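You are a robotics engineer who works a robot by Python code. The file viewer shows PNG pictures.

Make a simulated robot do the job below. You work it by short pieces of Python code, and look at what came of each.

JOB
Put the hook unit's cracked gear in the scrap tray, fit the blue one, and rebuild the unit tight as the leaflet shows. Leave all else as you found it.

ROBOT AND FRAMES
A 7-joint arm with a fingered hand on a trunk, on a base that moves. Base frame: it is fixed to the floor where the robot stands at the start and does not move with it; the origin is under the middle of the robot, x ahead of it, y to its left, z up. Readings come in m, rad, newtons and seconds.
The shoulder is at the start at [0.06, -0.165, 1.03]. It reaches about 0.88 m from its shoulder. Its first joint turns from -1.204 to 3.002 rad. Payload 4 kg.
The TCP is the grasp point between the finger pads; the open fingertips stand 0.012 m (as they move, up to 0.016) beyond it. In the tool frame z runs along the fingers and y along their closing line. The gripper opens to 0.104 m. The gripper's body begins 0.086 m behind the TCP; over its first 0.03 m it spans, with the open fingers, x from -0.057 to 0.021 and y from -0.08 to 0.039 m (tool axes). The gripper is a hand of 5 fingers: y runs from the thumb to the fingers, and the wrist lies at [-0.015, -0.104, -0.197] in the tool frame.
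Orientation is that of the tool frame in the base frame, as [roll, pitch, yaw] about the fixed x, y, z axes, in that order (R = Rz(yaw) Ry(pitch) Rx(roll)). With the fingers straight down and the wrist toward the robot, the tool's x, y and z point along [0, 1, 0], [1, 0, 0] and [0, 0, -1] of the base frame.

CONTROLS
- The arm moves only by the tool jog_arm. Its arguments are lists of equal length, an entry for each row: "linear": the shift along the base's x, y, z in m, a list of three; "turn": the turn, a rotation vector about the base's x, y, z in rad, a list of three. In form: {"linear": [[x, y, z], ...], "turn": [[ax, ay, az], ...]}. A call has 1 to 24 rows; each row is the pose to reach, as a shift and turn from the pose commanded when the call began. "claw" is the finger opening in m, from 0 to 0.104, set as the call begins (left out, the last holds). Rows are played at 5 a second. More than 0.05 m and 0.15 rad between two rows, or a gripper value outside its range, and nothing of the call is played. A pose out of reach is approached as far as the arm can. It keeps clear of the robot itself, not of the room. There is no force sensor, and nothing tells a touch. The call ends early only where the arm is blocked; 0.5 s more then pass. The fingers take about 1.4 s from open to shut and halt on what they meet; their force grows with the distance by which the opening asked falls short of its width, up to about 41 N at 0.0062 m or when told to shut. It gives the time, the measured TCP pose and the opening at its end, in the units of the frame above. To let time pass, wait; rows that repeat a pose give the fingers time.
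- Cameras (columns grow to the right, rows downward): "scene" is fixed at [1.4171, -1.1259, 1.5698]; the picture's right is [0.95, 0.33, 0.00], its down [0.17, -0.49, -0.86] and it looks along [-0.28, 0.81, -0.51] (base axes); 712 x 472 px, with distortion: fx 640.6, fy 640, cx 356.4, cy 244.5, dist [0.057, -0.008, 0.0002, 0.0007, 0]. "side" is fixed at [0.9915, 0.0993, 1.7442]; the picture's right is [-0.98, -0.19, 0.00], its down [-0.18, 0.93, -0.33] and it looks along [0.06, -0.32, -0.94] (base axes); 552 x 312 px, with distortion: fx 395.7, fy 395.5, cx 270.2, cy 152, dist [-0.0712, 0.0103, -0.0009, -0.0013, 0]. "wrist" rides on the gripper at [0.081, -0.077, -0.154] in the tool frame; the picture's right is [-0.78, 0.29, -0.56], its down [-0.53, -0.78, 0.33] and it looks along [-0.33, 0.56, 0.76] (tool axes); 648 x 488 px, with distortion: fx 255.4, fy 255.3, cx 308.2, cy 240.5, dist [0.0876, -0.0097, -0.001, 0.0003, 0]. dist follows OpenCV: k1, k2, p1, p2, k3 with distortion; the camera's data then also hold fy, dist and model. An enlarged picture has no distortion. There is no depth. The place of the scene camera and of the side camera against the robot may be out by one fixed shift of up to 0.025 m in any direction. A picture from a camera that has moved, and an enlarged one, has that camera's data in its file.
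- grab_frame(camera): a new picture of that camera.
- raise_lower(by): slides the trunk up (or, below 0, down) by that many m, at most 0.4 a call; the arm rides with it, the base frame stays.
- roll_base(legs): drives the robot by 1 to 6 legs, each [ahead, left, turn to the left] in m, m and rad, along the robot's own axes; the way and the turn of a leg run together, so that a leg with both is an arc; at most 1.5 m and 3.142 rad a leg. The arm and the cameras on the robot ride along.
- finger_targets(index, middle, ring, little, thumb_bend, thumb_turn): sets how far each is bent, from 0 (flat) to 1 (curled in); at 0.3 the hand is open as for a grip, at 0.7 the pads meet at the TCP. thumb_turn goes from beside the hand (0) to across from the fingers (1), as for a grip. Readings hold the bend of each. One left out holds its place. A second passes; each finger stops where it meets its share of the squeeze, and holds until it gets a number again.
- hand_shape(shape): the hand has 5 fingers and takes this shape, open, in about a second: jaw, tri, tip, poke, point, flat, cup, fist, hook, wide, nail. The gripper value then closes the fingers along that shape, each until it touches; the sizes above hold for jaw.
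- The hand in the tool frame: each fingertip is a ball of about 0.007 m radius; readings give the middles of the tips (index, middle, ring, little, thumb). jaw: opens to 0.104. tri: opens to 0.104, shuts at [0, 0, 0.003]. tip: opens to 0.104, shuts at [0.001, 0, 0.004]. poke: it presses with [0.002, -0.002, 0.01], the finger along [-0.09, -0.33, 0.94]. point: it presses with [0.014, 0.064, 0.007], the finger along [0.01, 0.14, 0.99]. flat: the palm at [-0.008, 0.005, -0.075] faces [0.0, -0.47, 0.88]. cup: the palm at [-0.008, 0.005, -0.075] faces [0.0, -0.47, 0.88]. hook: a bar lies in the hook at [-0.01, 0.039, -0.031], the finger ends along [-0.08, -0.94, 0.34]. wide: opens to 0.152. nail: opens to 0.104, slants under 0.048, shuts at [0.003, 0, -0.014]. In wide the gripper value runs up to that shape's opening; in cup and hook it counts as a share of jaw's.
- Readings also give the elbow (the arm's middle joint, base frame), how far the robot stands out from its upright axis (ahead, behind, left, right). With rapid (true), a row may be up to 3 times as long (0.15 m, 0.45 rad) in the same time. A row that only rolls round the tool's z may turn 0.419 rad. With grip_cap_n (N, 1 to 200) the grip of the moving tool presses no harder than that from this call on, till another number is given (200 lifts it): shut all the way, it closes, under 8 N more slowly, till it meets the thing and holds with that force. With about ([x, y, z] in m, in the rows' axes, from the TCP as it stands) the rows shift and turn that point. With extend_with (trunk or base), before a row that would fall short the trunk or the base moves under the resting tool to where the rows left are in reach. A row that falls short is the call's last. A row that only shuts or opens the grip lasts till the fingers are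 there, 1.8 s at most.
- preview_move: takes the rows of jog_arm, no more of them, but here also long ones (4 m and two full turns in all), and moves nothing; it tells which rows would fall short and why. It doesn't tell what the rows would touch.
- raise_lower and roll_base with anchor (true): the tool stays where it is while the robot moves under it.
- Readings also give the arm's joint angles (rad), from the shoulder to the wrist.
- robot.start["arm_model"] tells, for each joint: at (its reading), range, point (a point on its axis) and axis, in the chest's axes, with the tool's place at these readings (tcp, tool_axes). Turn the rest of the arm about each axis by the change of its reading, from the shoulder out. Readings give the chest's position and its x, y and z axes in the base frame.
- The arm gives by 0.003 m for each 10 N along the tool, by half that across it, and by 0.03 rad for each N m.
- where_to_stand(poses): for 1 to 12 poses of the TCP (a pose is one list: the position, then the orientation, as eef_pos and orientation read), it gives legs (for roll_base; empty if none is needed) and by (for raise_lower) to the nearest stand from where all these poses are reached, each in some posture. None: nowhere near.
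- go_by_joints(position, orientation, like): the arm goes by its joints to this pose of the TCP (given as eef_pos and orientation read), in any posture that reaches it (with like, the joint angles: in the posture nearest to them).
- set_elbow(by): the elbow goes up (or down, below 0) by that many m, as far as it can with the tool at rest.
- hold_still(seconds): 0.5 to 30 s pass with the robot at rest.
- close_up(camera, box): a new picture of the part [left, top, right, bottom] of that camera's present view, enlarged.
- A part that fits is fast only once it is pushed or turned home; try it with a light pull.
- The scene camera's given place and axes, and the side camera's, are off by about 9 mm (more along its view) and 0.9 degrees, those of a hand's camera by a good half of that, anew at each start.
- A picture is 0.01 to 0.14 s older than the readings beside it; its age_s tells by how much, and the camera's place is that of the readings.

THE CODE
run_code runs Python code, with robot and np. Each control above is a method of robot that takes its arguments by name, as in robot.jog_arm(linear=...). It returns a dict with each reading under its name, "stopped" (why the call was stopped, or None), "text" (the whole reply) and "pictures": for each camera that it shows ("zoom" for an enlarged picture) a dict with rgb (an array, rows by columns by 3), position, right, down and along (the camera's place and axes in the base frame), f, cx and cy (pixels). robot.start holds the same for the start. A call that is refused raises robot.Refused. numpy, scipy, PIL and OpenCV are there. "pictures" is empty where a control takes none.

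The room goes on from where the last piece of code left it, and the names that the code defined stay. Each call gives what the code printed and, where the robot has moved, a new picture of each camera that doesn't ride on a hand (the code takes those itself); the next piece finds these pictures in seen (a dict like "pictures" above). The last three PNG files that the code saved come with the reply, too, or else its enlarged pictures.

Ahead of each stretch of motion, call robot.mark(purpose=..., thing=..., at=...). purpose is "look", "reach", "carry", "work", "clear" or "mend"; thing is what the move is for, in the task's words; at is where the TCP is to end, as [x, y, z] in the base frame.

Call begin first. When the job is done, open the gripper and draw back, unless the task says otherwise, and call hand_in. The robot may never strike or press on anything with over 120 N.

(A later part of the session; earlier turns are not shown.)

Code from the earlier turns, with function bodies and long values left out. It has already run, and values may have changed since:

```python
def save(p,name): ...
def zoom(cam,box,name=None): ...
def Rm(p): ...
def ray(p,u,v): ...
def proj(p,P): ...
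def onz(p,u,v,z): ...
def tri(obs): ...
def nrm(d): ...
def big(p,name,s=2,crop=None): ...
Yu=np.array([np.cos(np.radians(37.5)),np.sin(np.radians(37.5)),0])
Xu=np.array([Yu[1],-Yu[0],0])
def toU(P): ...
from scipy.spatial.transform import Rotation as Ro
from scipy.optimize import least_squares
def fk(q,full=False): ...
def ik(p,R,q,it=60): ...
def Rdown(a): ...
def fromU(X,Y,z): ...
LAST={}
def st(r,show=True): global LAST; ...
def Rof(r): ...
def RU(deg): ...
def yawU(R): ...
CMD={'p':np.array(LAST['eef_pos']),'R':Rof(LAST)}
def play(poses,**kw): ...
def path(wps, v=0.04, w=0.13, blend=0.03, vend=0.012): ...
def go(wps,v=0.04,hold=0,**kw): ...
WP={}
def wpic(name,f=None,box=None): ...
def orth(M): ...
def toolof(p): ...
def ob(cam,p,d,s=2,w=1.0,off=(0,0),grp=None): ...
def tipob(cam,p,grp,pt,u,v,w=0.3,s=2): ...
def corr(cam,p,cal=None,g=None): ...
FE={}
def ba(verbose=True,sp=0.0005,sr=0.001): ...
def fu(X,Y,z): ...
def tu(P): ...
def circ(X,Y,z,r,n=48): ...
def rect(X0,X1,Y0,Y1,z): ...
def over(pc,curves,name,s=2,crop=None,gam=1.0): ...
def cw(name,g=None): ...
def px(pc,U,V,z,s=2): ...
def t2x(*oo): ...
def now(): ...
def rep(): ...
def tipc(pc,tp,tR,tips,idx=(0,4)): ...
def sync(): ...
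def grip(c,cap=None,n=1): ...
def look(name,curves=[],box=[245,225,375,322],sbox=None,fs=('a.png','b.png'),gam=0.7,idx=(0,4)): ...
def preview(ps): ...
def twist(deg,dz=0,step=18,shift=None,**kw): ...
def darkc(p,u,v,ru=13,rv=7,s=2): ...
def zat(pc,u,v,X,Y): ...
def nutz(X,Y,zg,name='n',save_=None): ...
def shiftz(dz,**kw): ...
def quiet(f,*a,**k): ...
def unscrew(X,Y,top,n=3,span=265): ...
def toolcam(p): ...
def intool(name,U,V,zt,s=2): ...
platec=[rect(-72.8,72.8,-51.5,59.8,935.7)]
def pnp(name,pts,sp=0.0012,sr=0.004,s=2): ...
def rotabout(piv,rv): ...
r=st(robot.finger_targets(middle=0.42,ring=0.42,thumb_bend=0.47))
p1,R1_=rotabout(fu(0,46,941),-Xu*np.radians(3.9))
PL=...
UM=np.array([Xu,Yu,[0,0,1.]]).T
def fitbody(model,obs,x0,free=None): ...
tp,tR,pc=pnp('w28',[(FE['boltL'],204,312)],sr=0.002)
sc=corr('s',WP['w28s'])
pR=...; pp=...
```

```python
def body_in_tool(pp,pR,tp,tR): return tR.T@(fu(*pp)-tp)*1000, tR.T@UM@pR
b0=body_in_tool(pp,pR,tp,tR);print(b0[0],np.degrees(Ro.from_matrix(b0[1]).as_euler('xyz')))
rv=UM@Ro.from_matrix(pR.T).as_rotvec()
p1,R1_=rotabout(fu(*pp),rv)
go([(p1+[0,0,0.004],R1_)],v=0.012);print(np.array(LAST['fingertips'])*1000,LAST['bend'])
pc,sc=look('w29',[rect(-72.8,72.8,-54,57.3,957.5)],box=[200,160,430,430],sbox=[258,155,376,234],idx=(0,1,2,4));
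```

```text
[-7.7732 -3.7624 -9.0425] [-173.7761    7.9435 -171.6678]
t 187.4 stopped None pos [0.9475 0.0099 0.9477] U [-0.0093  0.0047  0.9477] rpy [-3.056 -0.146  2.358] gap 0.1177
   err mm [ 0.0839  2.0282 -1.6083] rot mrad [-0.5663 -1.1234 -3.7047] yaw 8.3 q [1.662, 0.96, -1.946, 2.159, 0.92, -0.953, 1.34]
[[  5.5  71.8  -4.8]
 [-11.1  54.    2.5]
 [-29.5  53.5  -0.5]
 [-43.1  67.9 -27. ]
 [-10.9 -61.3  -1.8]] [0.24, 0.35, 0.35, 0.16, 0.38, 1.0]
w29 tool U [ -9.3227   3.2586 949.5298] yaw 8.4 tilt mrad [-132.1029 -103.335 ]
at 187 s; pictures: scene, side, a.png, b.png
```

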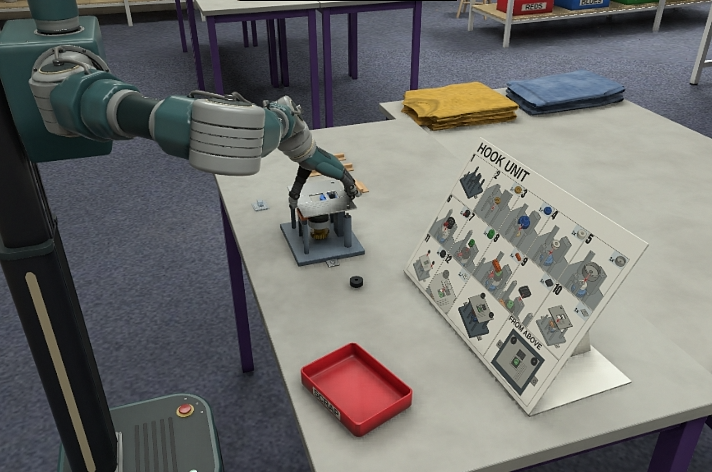

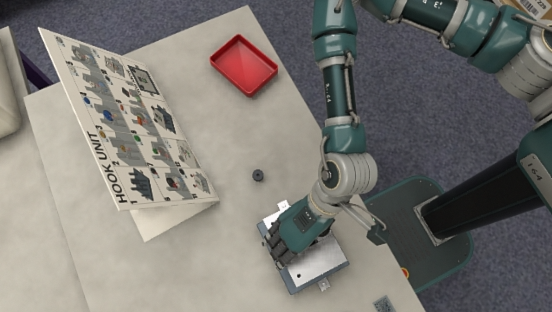

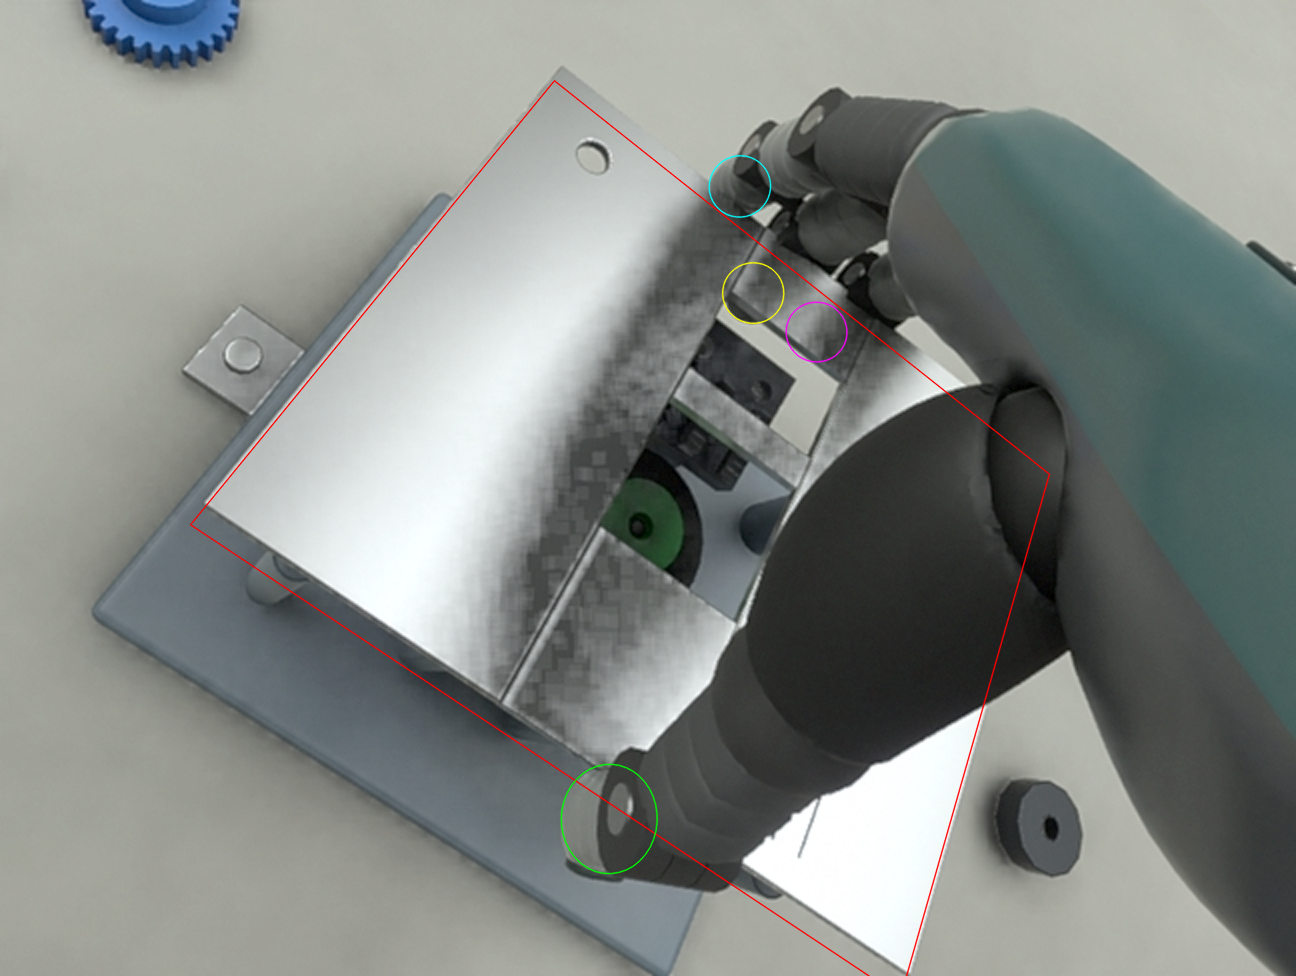

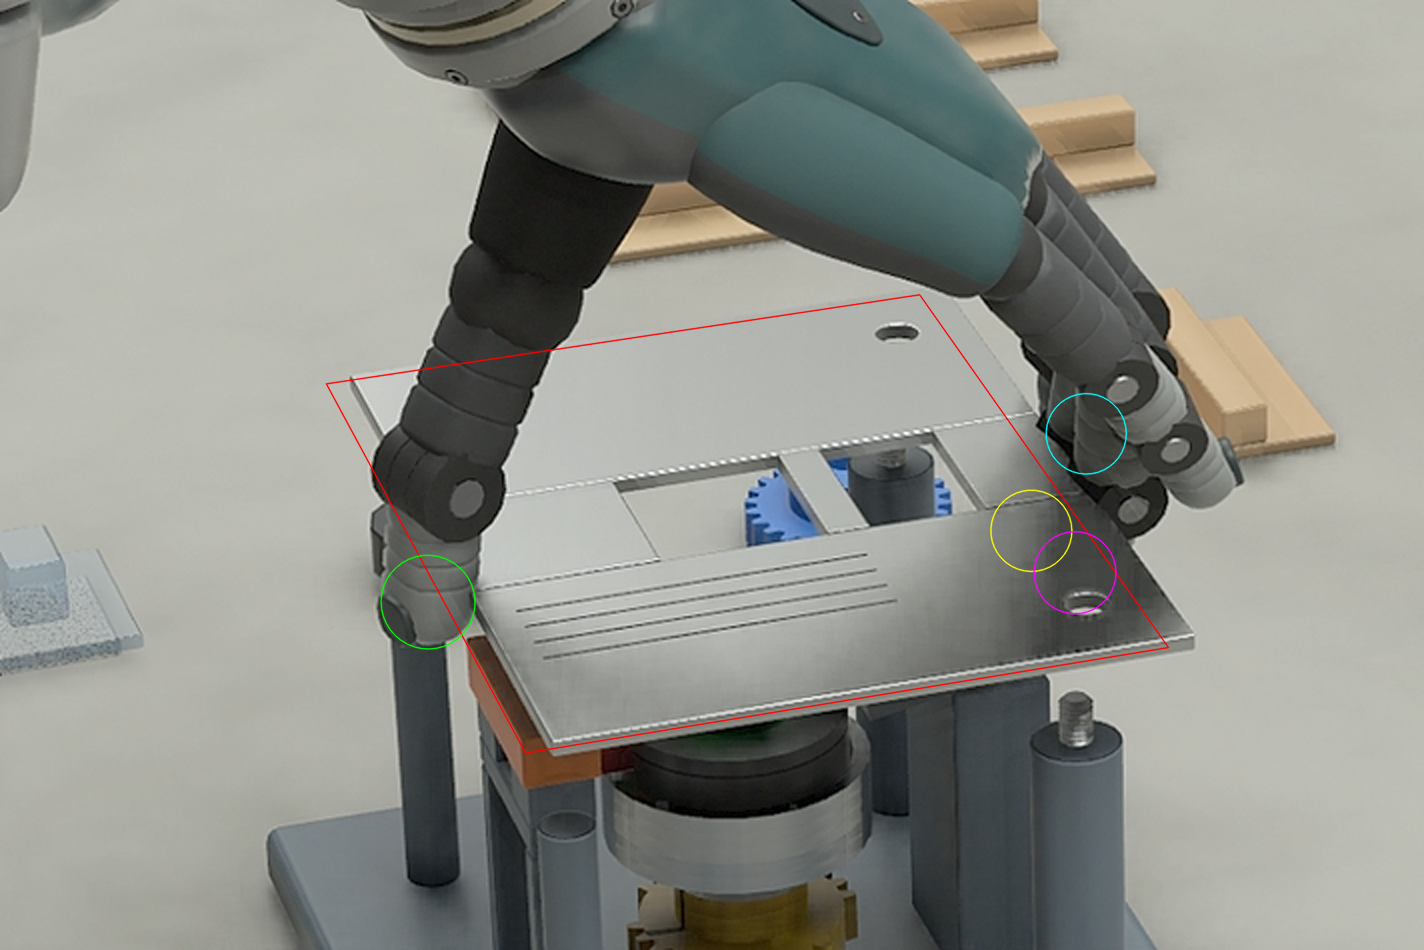

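```python
tp,tR,pc=pnp('w29',[(FE['boltL'],243,355)],sr=0.002)
sc=corr('s',WP['w29s'])
pp,pR=fitbody(PL,[(pc,dict(BL=(562,67),FL=(206,502),hL=(593,156),sLf=(503,701),sRb=(875,321))),(sc,dict(FL=(351,376),FR=(555,742),BR=(1193,636),hL=(897,332),hR=(1085,602)))],[0,0,950,0,0,0])
b1=body_in_tool(pp,pR,tp,tR);print(b1[0],np.degrees(Ro.from_matrix(b1[1]).as_euler('xyz')))
print([np.round(pR.T@(tu(tp+tR@np.array(t))-pp),1) for t in LAST['fingertips']])
offP=CMD['p']-fu(*pp);RP=CMD['R'].copy()
wps=[(fu(0,2,980)+offP,RP,0.012),(fu(-60,25,990)+offP,RP,0.03),(fu(-340,125,950)+offP,RP,0.03),(fu(-383,137,905)+offP,RP,0.02),(fu(-383,137,884)+offP,RP,0.01)]
preview([a[:2] for a in wps]+[(fu(-383,137,866)+offP,Ro.from_rotvec(Xu*0.08).as_matrix()@RP)]);
```

```text
pnp w29 tool U [ -9.829    3.985  949.7942] yaw 8.39 tilt [-132.3 -103.1] vs cmd [-2.0998  0.6204  0.4859] res [ 0.  -0.2]
body pos [ -0.6565   2.1505 958.3341] rot deg [ 0.1389 -0.0712  0.106 ] rms 0.87 max 2.9
[-7.5087 -3.8566 -9.4433] [-173.9021    7.6852 -171.6612]
[array([-24.3,  72.4,  -9.2]), array([ -6.4,  56.3, -17.3]), array([ 12.1,  58.5, -17. ]), array([26.9, 77.2,  5.9]), array([ 10.6, -57. ,  -3.1])]
every row is in reach
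fingertips at the last pose, as now bent (base frame): [[0.867, 0.449, 0.861], [0.866, 0.426, 0.852], [0.879, 0.413, 0.853], [0.902, 0.411, 0.877], [0.786, 0.343, 0.857]]
at 187 s; pictures: scene, side
```

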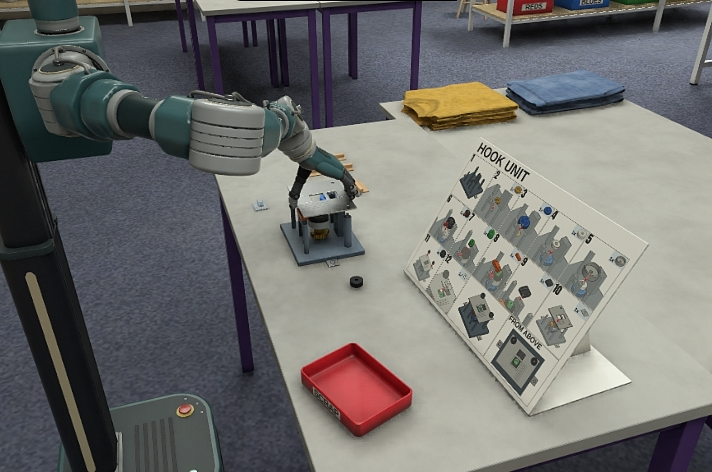

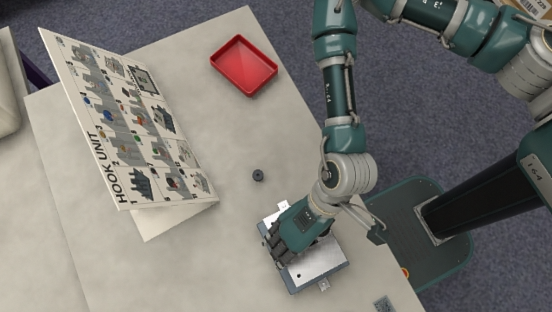

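```python
def platepose(X,Y,z,tilt=0,yaw=0):
    R=Ro.from_rotvec([0,0,np.radians(yaw)]).as_matrix()@Ro.from_rotvec(Xu*np.radians(tilt)).as_matrix()
    return fu(X,Y,z)+R@offP,R@RP
go([platepose(0,2,980)+(0.012,),platepose(-60,25,990)+(0.025,),platepose(-340,125,950)+(0.025,),platepose(-383,137,905,3)+(0.018,),platepose(-383,137,880,5.3)+(0.01,)],v=0.025);rep()
railc=[rect(-421.5,-411.5,56,185,861.5),rect(-349.6,-339.6,56,185,861.5)]
pc,sc=look('w30',railc,box=[200,160,430,430],idx=(0,1,2,4));
```

```text
t 193.1 stopped None pos [0.8213 0.3947 0.8692] U [-0.3914  0.1388  0.8692] rpy [ 3.136 -0.136  2.375] gap 0.1177
   err mm [-1.0007  0.8992 -1.925 ] rot mrad [0.7367 2.0412 0.5042] yaw 8.5 q [1.257, -0.279, -1.656, 0.831, 0.764, -0.962, 1.271]
cam-tool U [-391.1032  138.5198  870.6301] cmd U [-390.0727  139.0426  871.125 ] read U [-391.3953  138.7961  869.2   ] rot err mrad [1.215  1.5919 0.8028]
w30 tool U [-391.1032  138.5198  870.6301] yaw 8.55 tilt mrad [-134.9977  -14.0894]
at 193 s; pictures: scene, side, a.png, b.png
```

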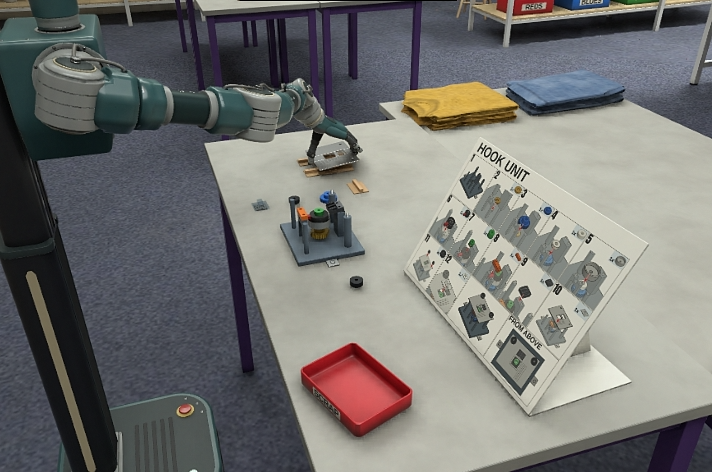

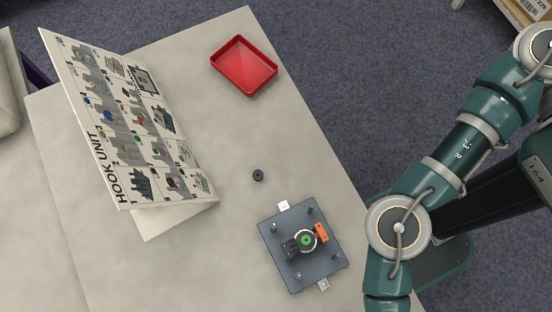

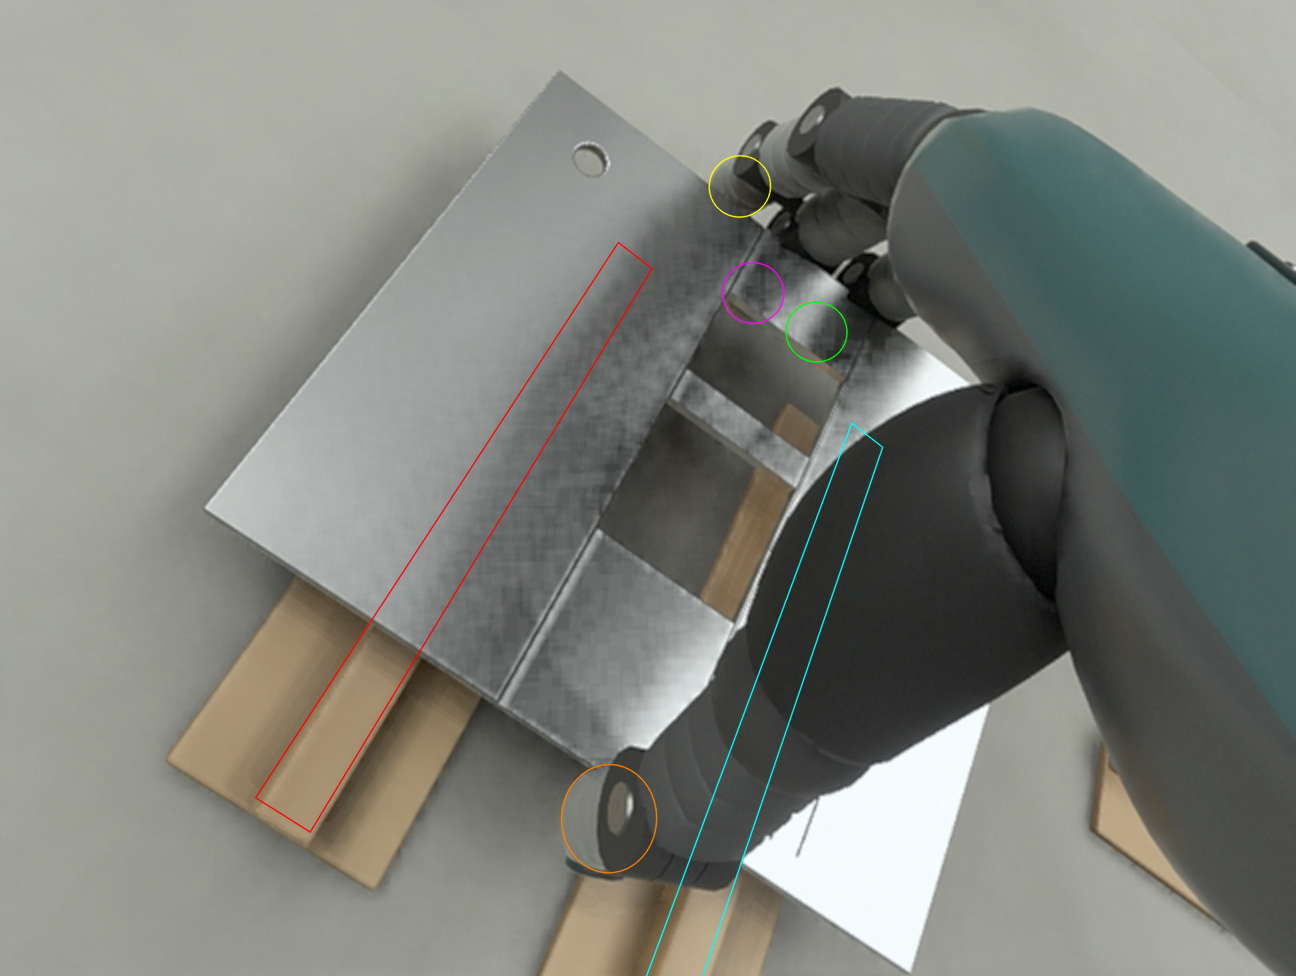

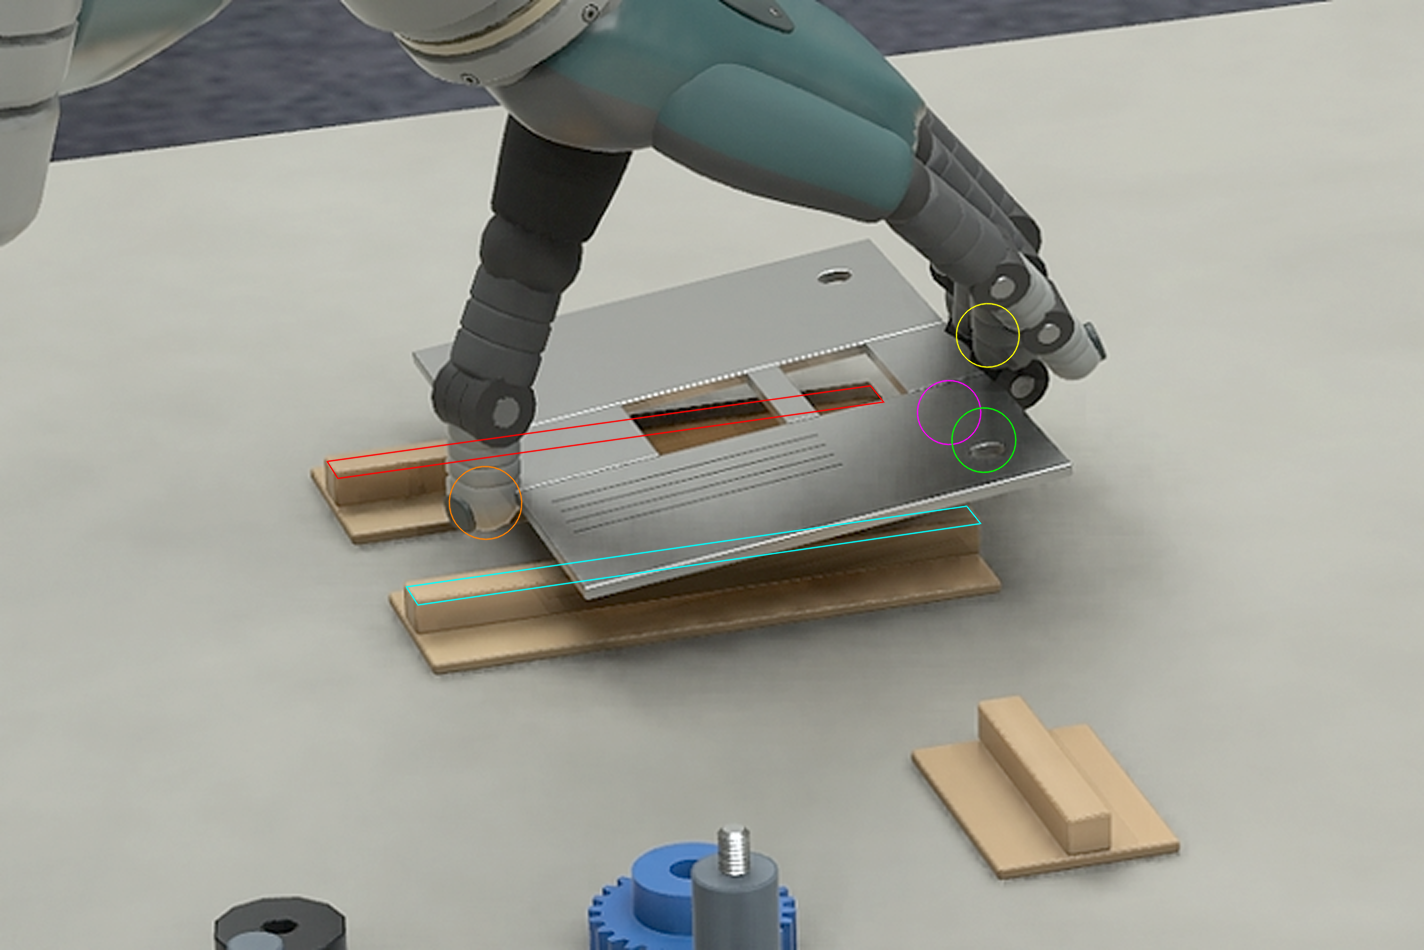

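```python
go([platepose(-383,137,870.8,5.3)],v=0.004);rep()
PLATE_REL=(CMD['p'].copy(),CMD['R'].copy())
robot.mark(purpose='clear',thing='top plate',at=list(map(float,fu(-390,139,910))))
r=st(robot.finger_targets(middle=0.22,ring=0.22));print(np.array(r['fingertips'])*1000,r['bend'])
pc,sc=look('w31',railc,box=[200,160,430,430],idx=(0,1,2,4));
```

```text
t 194.2 stopped None pos [0.8216 0.3949 0.8623] U [-0.3914  0.1392  0.8623] rpy [ 3.14  -0.134  2.373] gap 0.1178
   err mm [-0.7007  1.0992  0.375 ] rot mrad [-3.5024  3.3549 -0.9623] yaw 8.5 q [1.241, -0.291, -1.658, 0.799, 0.761, -0.946, 1.26]
cam-tool U [-391.3139  140.0372  862.2505] cmd U [-390.0727  139.0426  861.925 ] read U [-391.3713  139.1559  862.3   ] rot err mrad [-0.8479  4.1529  1.1027]
t 195.4 stopped None pos [0.8227 0.3952 0.8601] U [-0.3909  0.1402  0.8601] rpy [ 3.135 -0.135  2.375] gap 0.1169
[[  5.5  71.8  -4.8]
 [-10.8  72.6  -0.1]
 [-29.5  71.1  -5.1]
 [-44.2  68.1 -27.1]
 [-11.1 -59.5  -2. ]] [0.24, 0.22, 0.22, 0.16, 0.04, 1.0]
w31 tool U [-391.4359  138.8059  860.6388] yaw 8.59 tilt mrad [-134.2294  -14.4976]
at 195 s; pictures: scene, side, a.png, b.png
```

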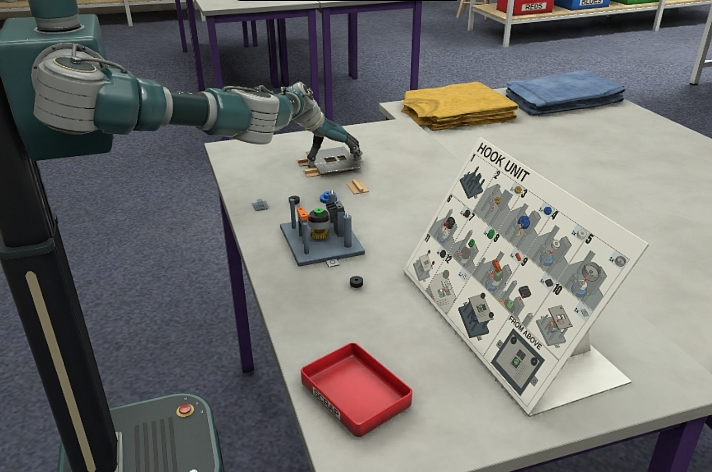

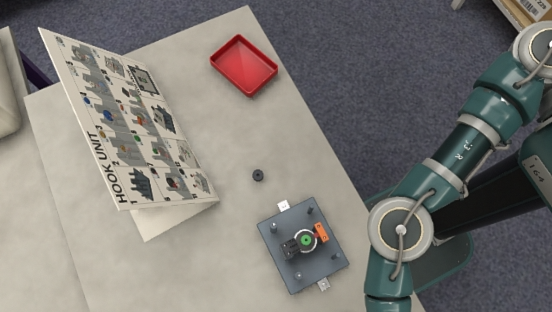

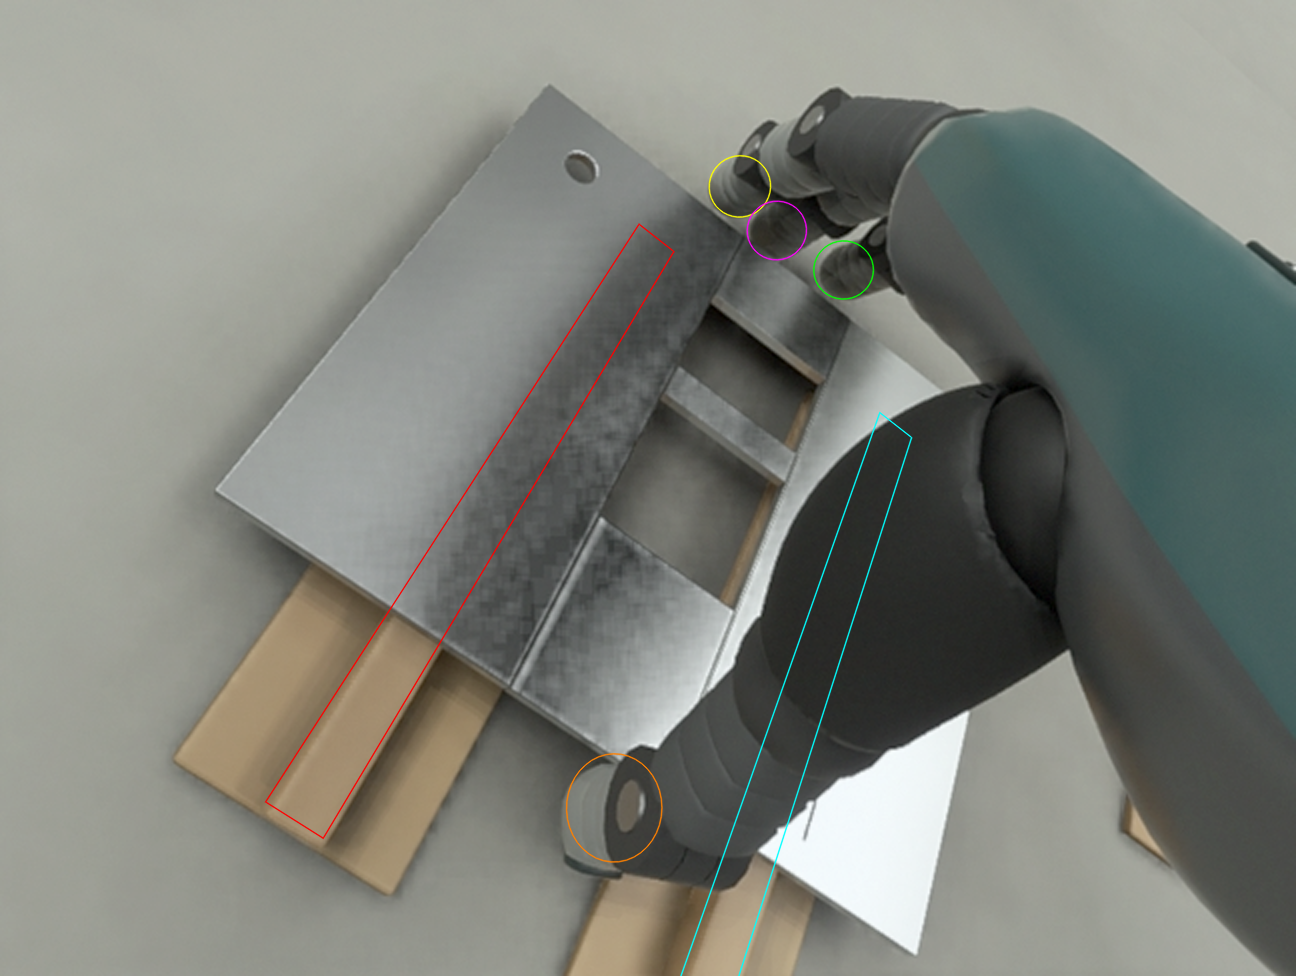

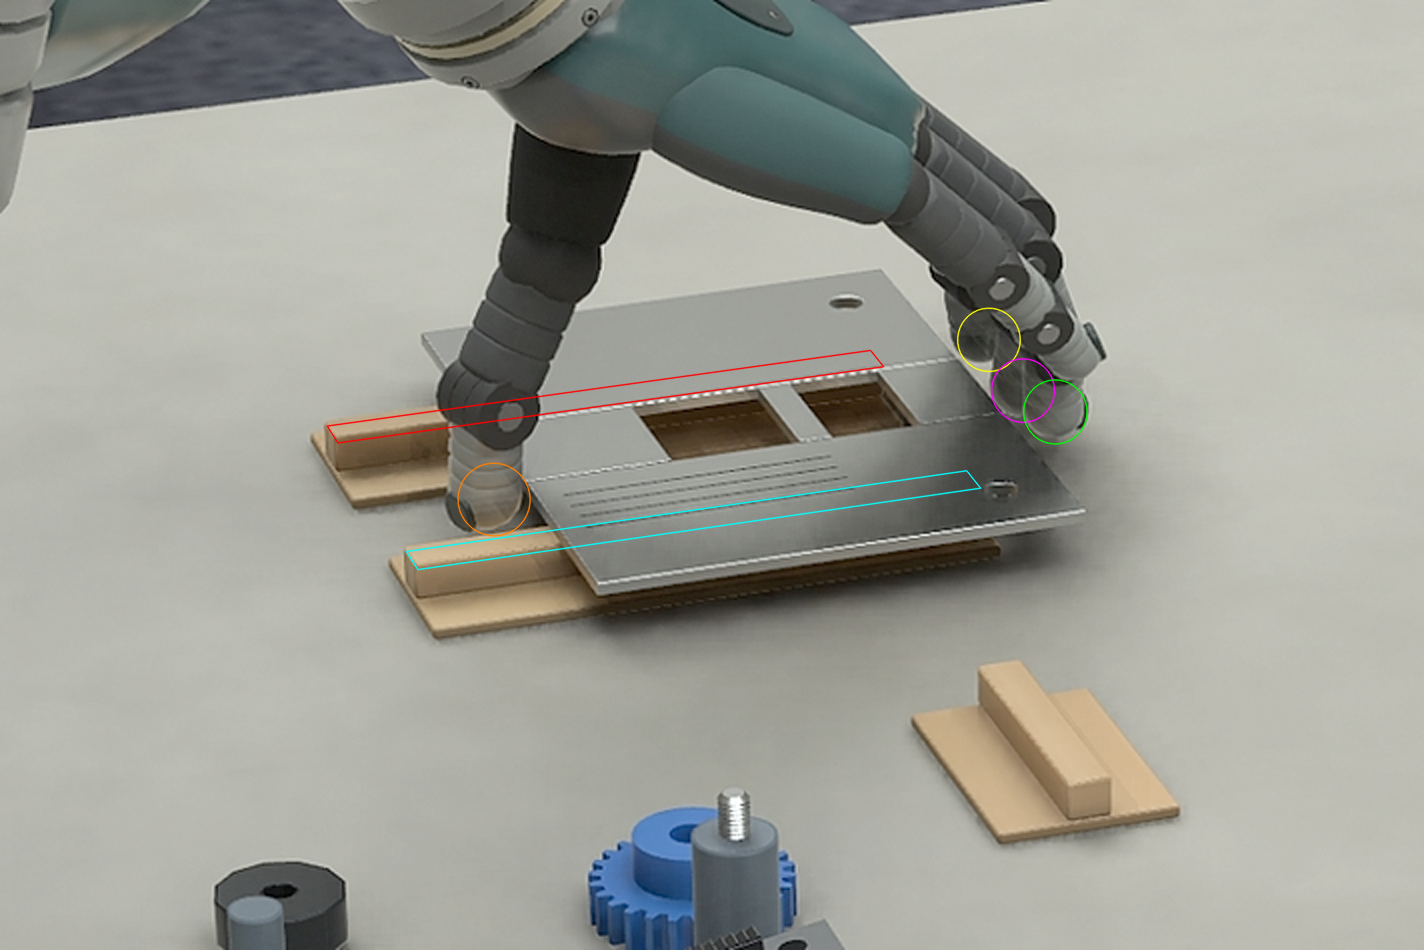

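```python
So=zoom('scene',[265,180,383,259]);Do=zoom('side',[260,214,352,266]);Do2=zoom('side',[250,195,360,295])
def bigg(p,name,s=2,crop=None,gam=0.65):
    q=dict(p);q['rgb']=(255*(p['rgb']/255.)**gam).astype(np.uint8);big(q,name,s,crop)
bigg(So,'a.png');bigg(Do,'b.png');bigg(So,'c.png',4,[190,40,540,340])
```

```text
at 195 s; pictures: a.png, b.png, c.png
```

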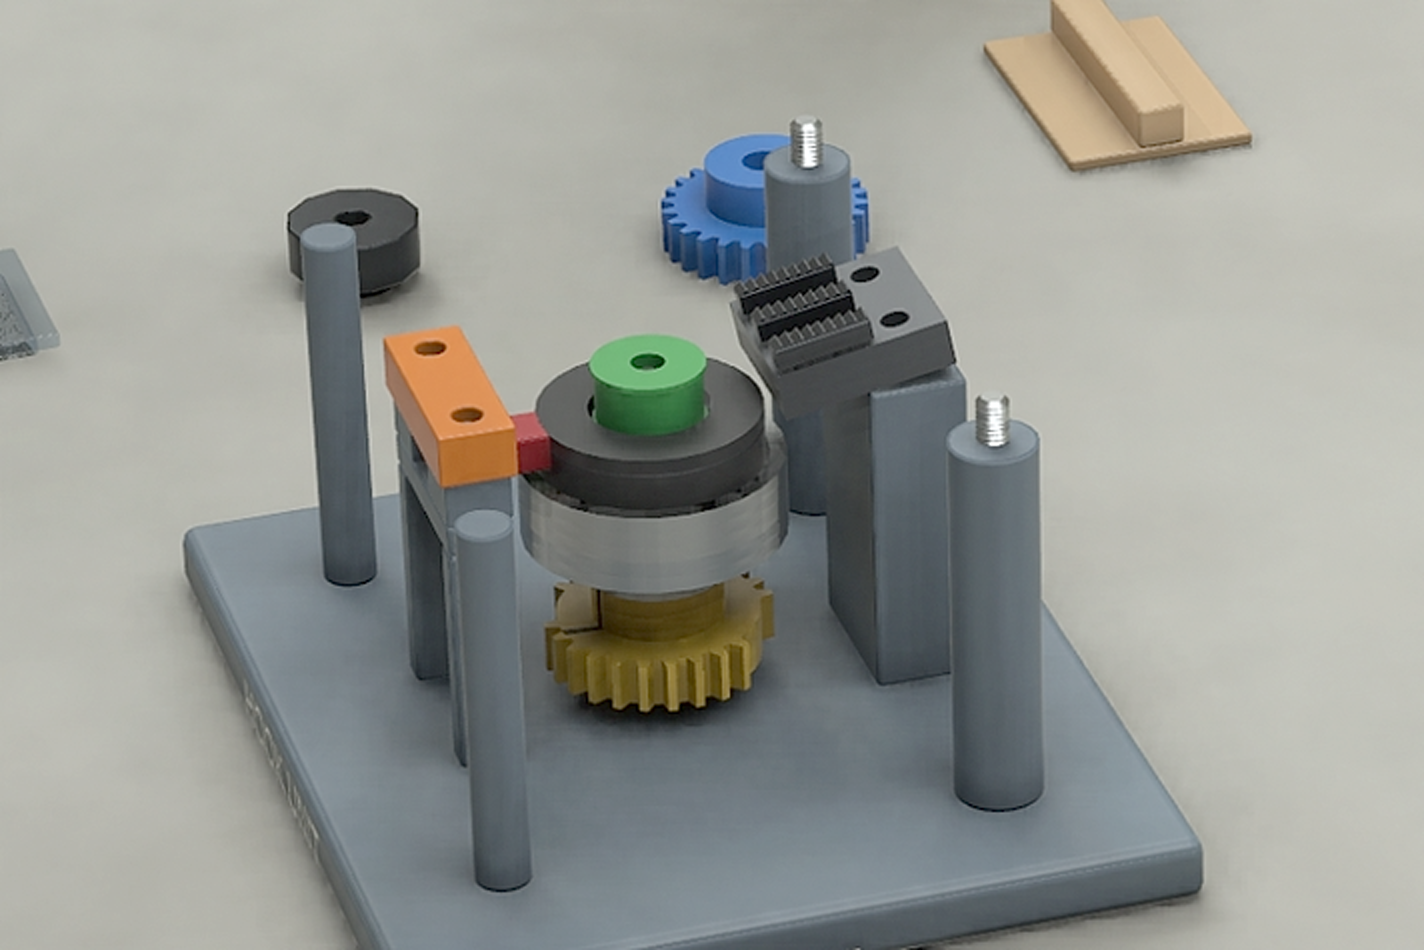

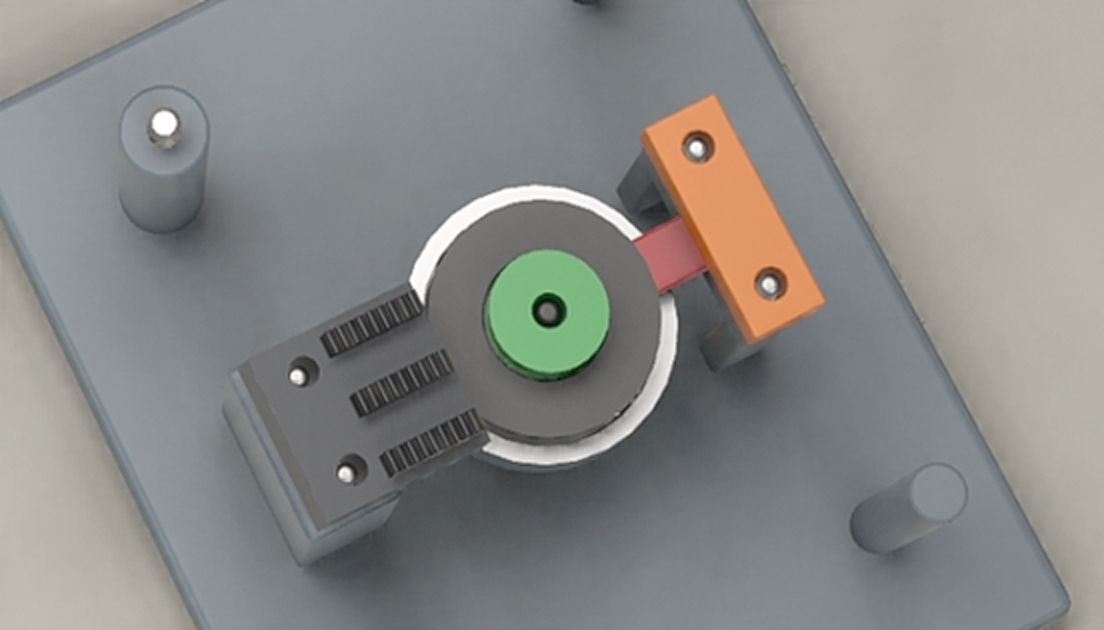

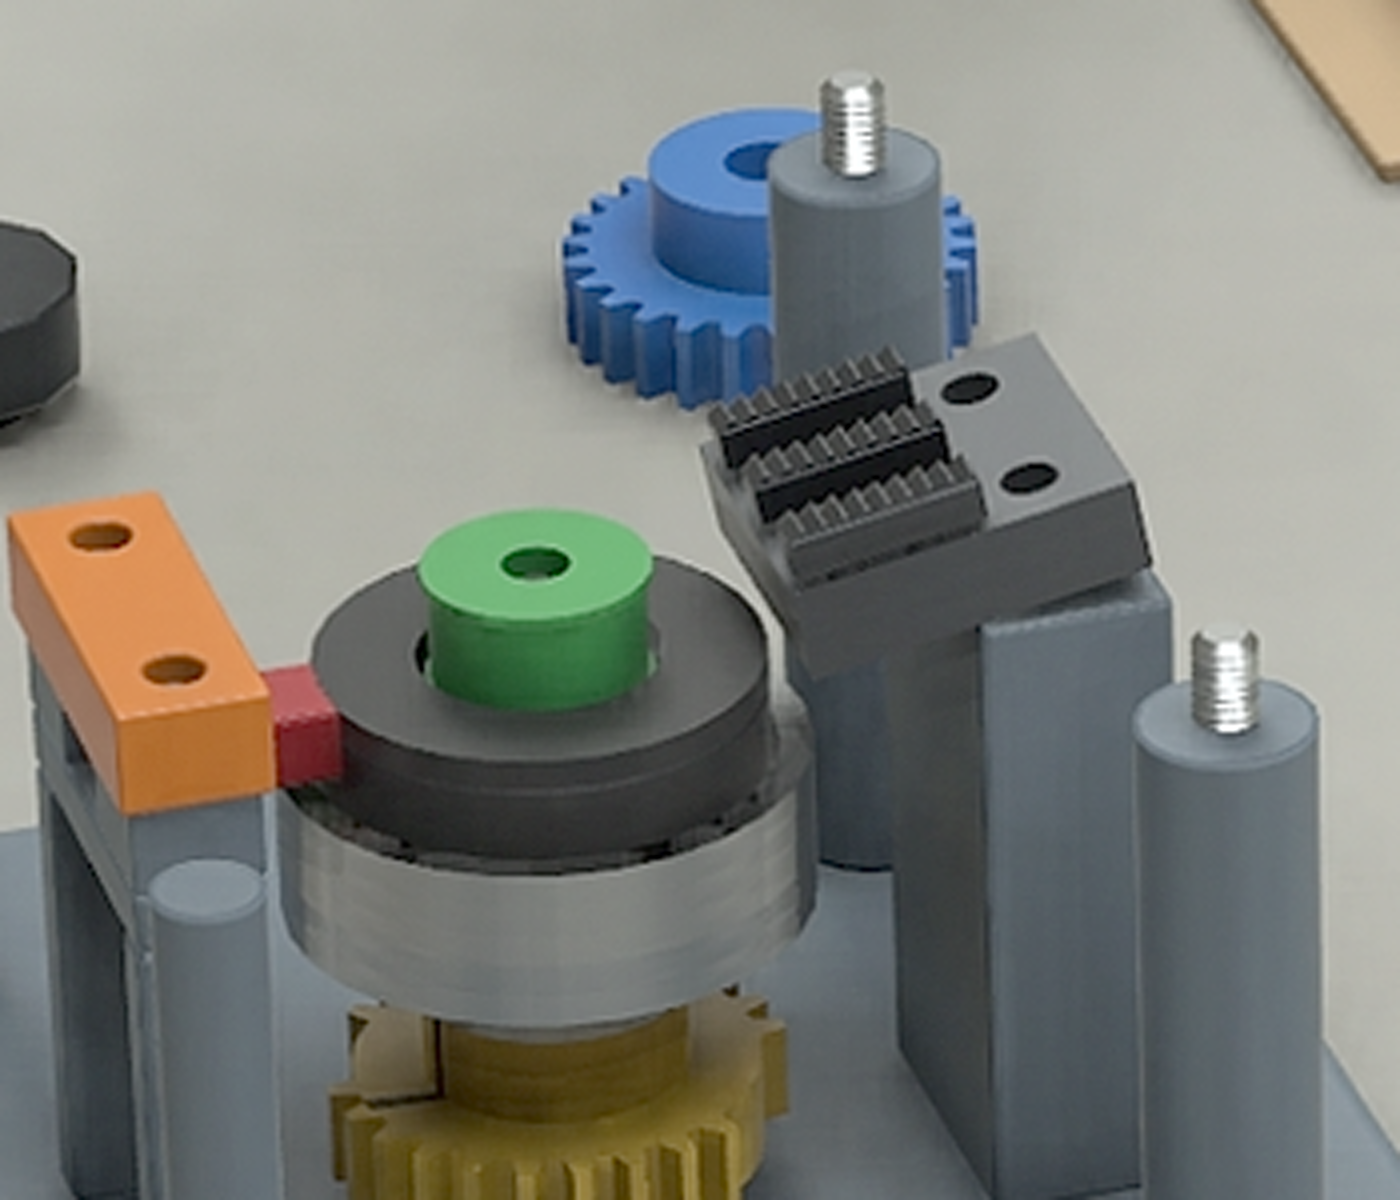

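```python
so=corr('s',So);do=corr('d',Do)
for k,a,b in [('dogBL',(898,247),(326,526)),('dogBR',(947,322),(245,362)),('dogFR',(778,378),(412,283)),('dogFL',(730,303),(490,442)),('doghL',(865,274),(352,469)),('doghR',(895,319),(304,371)),
 ('barFL',(385,338),(826,300)),('barBL',(460,326),(751,337)),('barBR',(515,426),(642,131)),('barFR',(440,438),(716,95)),('barhL',(431,348),(770,284)),('barhR',(467,414),(698,147)),
 ('bob',(648,361),(549,311)),('studR',(992,400),(164,123)),('postR',(993,441),(164,132)),('postFL',(328,237),(939,492)),('blockBR',(966,380),(229,376)),('tabR',(516,443),(680,216))]:
    print(k,t2x((so,*a),(do,*b)))
def zs_(pc,U,V,X,Y): return zat(pc,(U+.5)/2-.5,(V+.5)/2-.5,X,Y)
print('bar bottom',zs_(so,443,485,20,-42),'dog back bottom',zs_(so,958,364,16,50),'studL',zs_(so,806,120,-56,46.2))
print('block',px(so,872,394,924),px(so,878,682,862.4),px(so,829,603,862.4))
print('pins',px(do,297,377,929),px(do,345,473,929),px(do,696,148,927),px(do,768,285,927))
print('case top',zs_(so,650,407,0,0),'base',zs_(so,999,790,56,46.2))
cv=[circ(0,0,928,10.5),circ(0,0,918.5,20.3),circ(0,0,908.5,24),circ(0,0,894,24),circ(0,0,875,20.5),circ(0,0,867,20.5),circ(0,0,886,11)]
over(so,cv,'a.png',gam=0.65,s=3,crop=[500,400,1500,1150]);over(do,cv,'b.png',gam=0.65)
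```

```text
dogBL (array([-15.3256,  51.1852, 934.5531]), array([0.03, 0.03]))
dogBR (array([ 14.7667,  51.0975, 934.4216]), array([0.12, 0.12]))
dogFR (array([ 14.6218,  19.4318, 928.8517]), array([0.43, 0.43]))
dogFL (array([-15.0112,  19.5188, 928.9273]), array([0.13, 0.13]))
doghL (array([ -8.9028,  42.9871, 933.6902]), array([0.08, 0.08]))
doghR (array([  9.1443,  42.9653, 933.6465]), array([0.14, 0.14]))
barFL (array([-19.4725, -42.7638, 930.6477]), array([0.44, 0.44]))
barBL (array([-19.3793, -28.6827, 930.5499]), array([0.03, 0.03]))
barBR (array([ 19.7396, -28.745 , 930.5749]), array([0.16, 0.16]))
barFR (array([ 19.6895, -42.6622, 930.784 ]), array([0.43, 0.43]))
barhL (array([-12.9429, -35.7441, 930.6521]), array([0.13, 0.13]))
barhR (array([ 13.0702, -35.8448, 930.8174]), array([0.11, 0.11]))
bob (array([ -0.0234,   0.1489, 928.2257]), array([0.16, 0.16]))
studR (array([ 56.2375,  46.1255, 940.9479]), array([0.03, 0.03]))
postR (array([ 55.9973,  46.1971, 932.8284]), array([0.07, 0.07]))
postFL (array([-55.9495, -44.0249, 933.122 ]), array([0.29, 0.29]))
blockBR (array([ 15.0104,  54.0081, 922.4663]), array([0.16, 0.16]))
tabR (array([  5.3799, -27.4975, 919.8111]), array([1.94, 1.94]))
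bar bottom [ 19.9428 -42.2576 921.523 ] dog back bottom [ 16.6837  52.2482 926.8237] studL [-55.9712  46.3024 941.6259]
block [ 17.2719  36.1612 924.    ] [ 12.5632  37.1707 862.4   ] [-17.7179  37.0039 862.4   ]
pins [  9.1096  43.9638 929.    ] [ -8.7146  43.8814 929.    ] [ 13.366  -36.2485 927.    ] [-12.7818 -36.1412 927.    ]
case top [  0.0709   0.2781 919.03  ] base [ 56.0018  46.2059 862.765 ]
at 195 s; pictures: a.png, b.png
```

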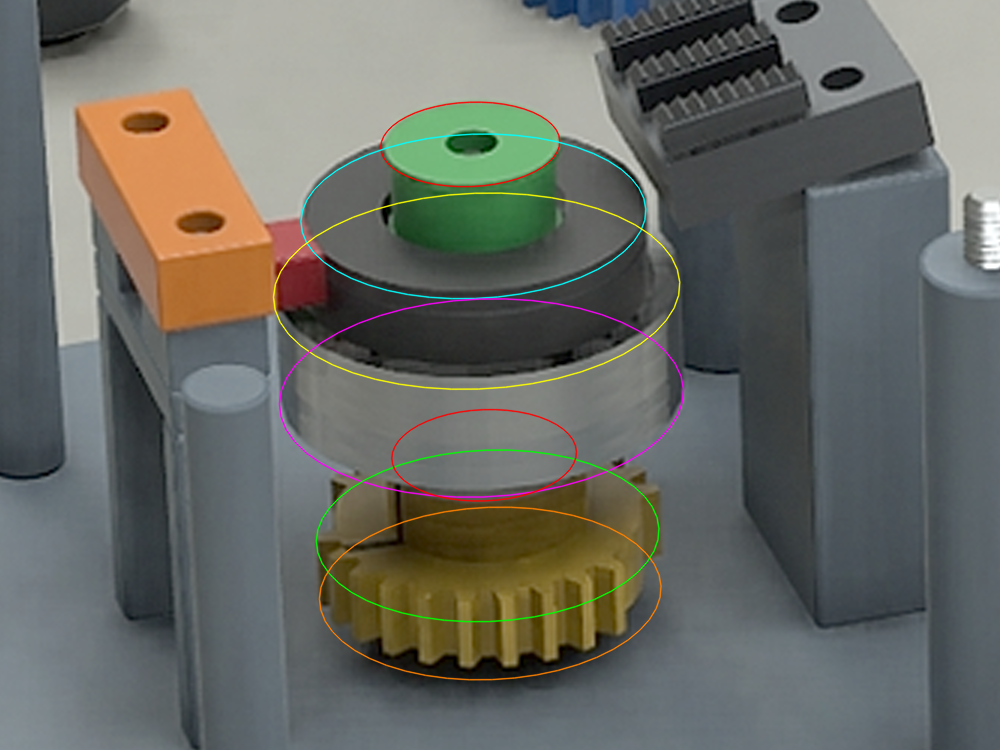

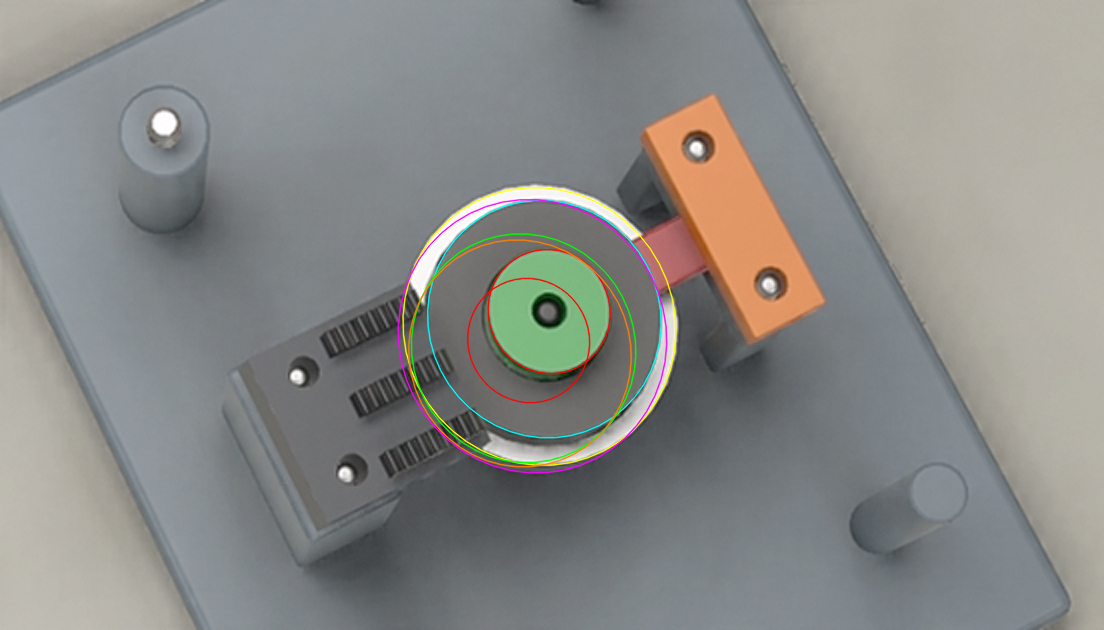

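```python
def RT(yaw,tx=0,ty=0): return Ro.from_rotvec(Xu*np.radians(tx)+Yu*np.radians(ty)).as_matrix()@RU(yaw)
def U3(p): return tu(p)
r=st(robot.finger_targets(thumb_bend=0.15));print(np.array(r['fingertips'])*1000)
robot.mark(purpose='reach',thing='feed dog',at=list(map(float,fu(0,35.3,931.3))))
c=tu(CMD['p'])
go([(fu(c[0],c[1]-2,895),CMD['R'],0.015),(fu(-300,110,975),RU(20)),(fu(-60,40,1000),RT(75,6)),(fu(1.5,28,985),RT(90,10))]);
r=st(robot.hand_shape(shape='tri'))
go([(fu(1.5,32,950),RT(90,10))],v=0.012,claw=0.045);rep()
LM=dict(studL=fu(-56,46.2,941.3),studR=fu(56,46.2,941.3),postFL=fu(-56,-44,932.9),postFR=fu(56,-44,932.9),boltL=FE['boltL'],boltR=FE['boltR'],barL=fu(-13,-35.8,930.7),barR=fu(13,-35.8,930.7),bob=fu(0,0.1,928.2),
 dogL=fu(-8.9,43,933.7),dogR=fu(9.1,43,933.7))
lmc=[np.array([v]) for v in LM.values()]
WBX=[200,190,400,400];SBU=[262,165,380,244]
pc,sc=look('w32',lmc,box=WBX,sbox=SBU,idx=(0,1,4));
```

```text
t 196.4 stopped None pos [0.8227 0.3953 0.86  ] U [-0.391   0.1403  0.86  ] rpy [ 3.135 -0.135  2.375] gap 0.1202
[[  5.5  71.8  -4.8]
 [-11.1  72.8   1.3]
 [-29.4  71.3  -3.8]
 [-43.7  67.4 -26.8]
 [-10.5 -63.4  -2.2]]
t 200.3 stopped None pos [0.9727 0.015  0.9834] U [0.002  0.0278 0.9834] rpy [ 3.139  0.174 -2.49 ] gap 0.1201
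   err mm [ 0.121  -0.5468 -1.6   ] rot mrad [ 1.7042  1.9747 -2.4563] yaw 89.9 q [1.421, 1.0, -1.527, 1.854, 1.841, -0.941, -0.916]
t 201.2 stopped None pos [0.9732 0.0151 0.9842] U [0.0022 0.0282 0.9842] rpy [ 3.137  0.173 -2.492] gap 0.098
t 203.3 stopped None pos [0.9757 0.02   0.9481] U [-0.0001  0.0332  0.9481] rpy [ 3.137  0.173 -2.492] gap 0.0445
   err mm [-0.0524  2.0181 -1.9   ] rot mrad [ 2.6653  3.9634 -4.1118] yaw 89.8 q [1.367, 0.974, -1.564, 1.812, 1.815, -0.876, -0.956]
cam-tool U [ -1.2012  31.0172 949.8444] cmd U [  1.5  32.  950. ] read U [ -0.133  33.187 948.1  ] rot err mrad [ 3.2107  2.1264 -0.7108]
w32 tool U [ -1.2012  31.0172 949.8444] yaw 89.96 tilt mrad [ -3.6597 173.913 ]
at 203 s; pictures: scene, side, a.png, b.png
```

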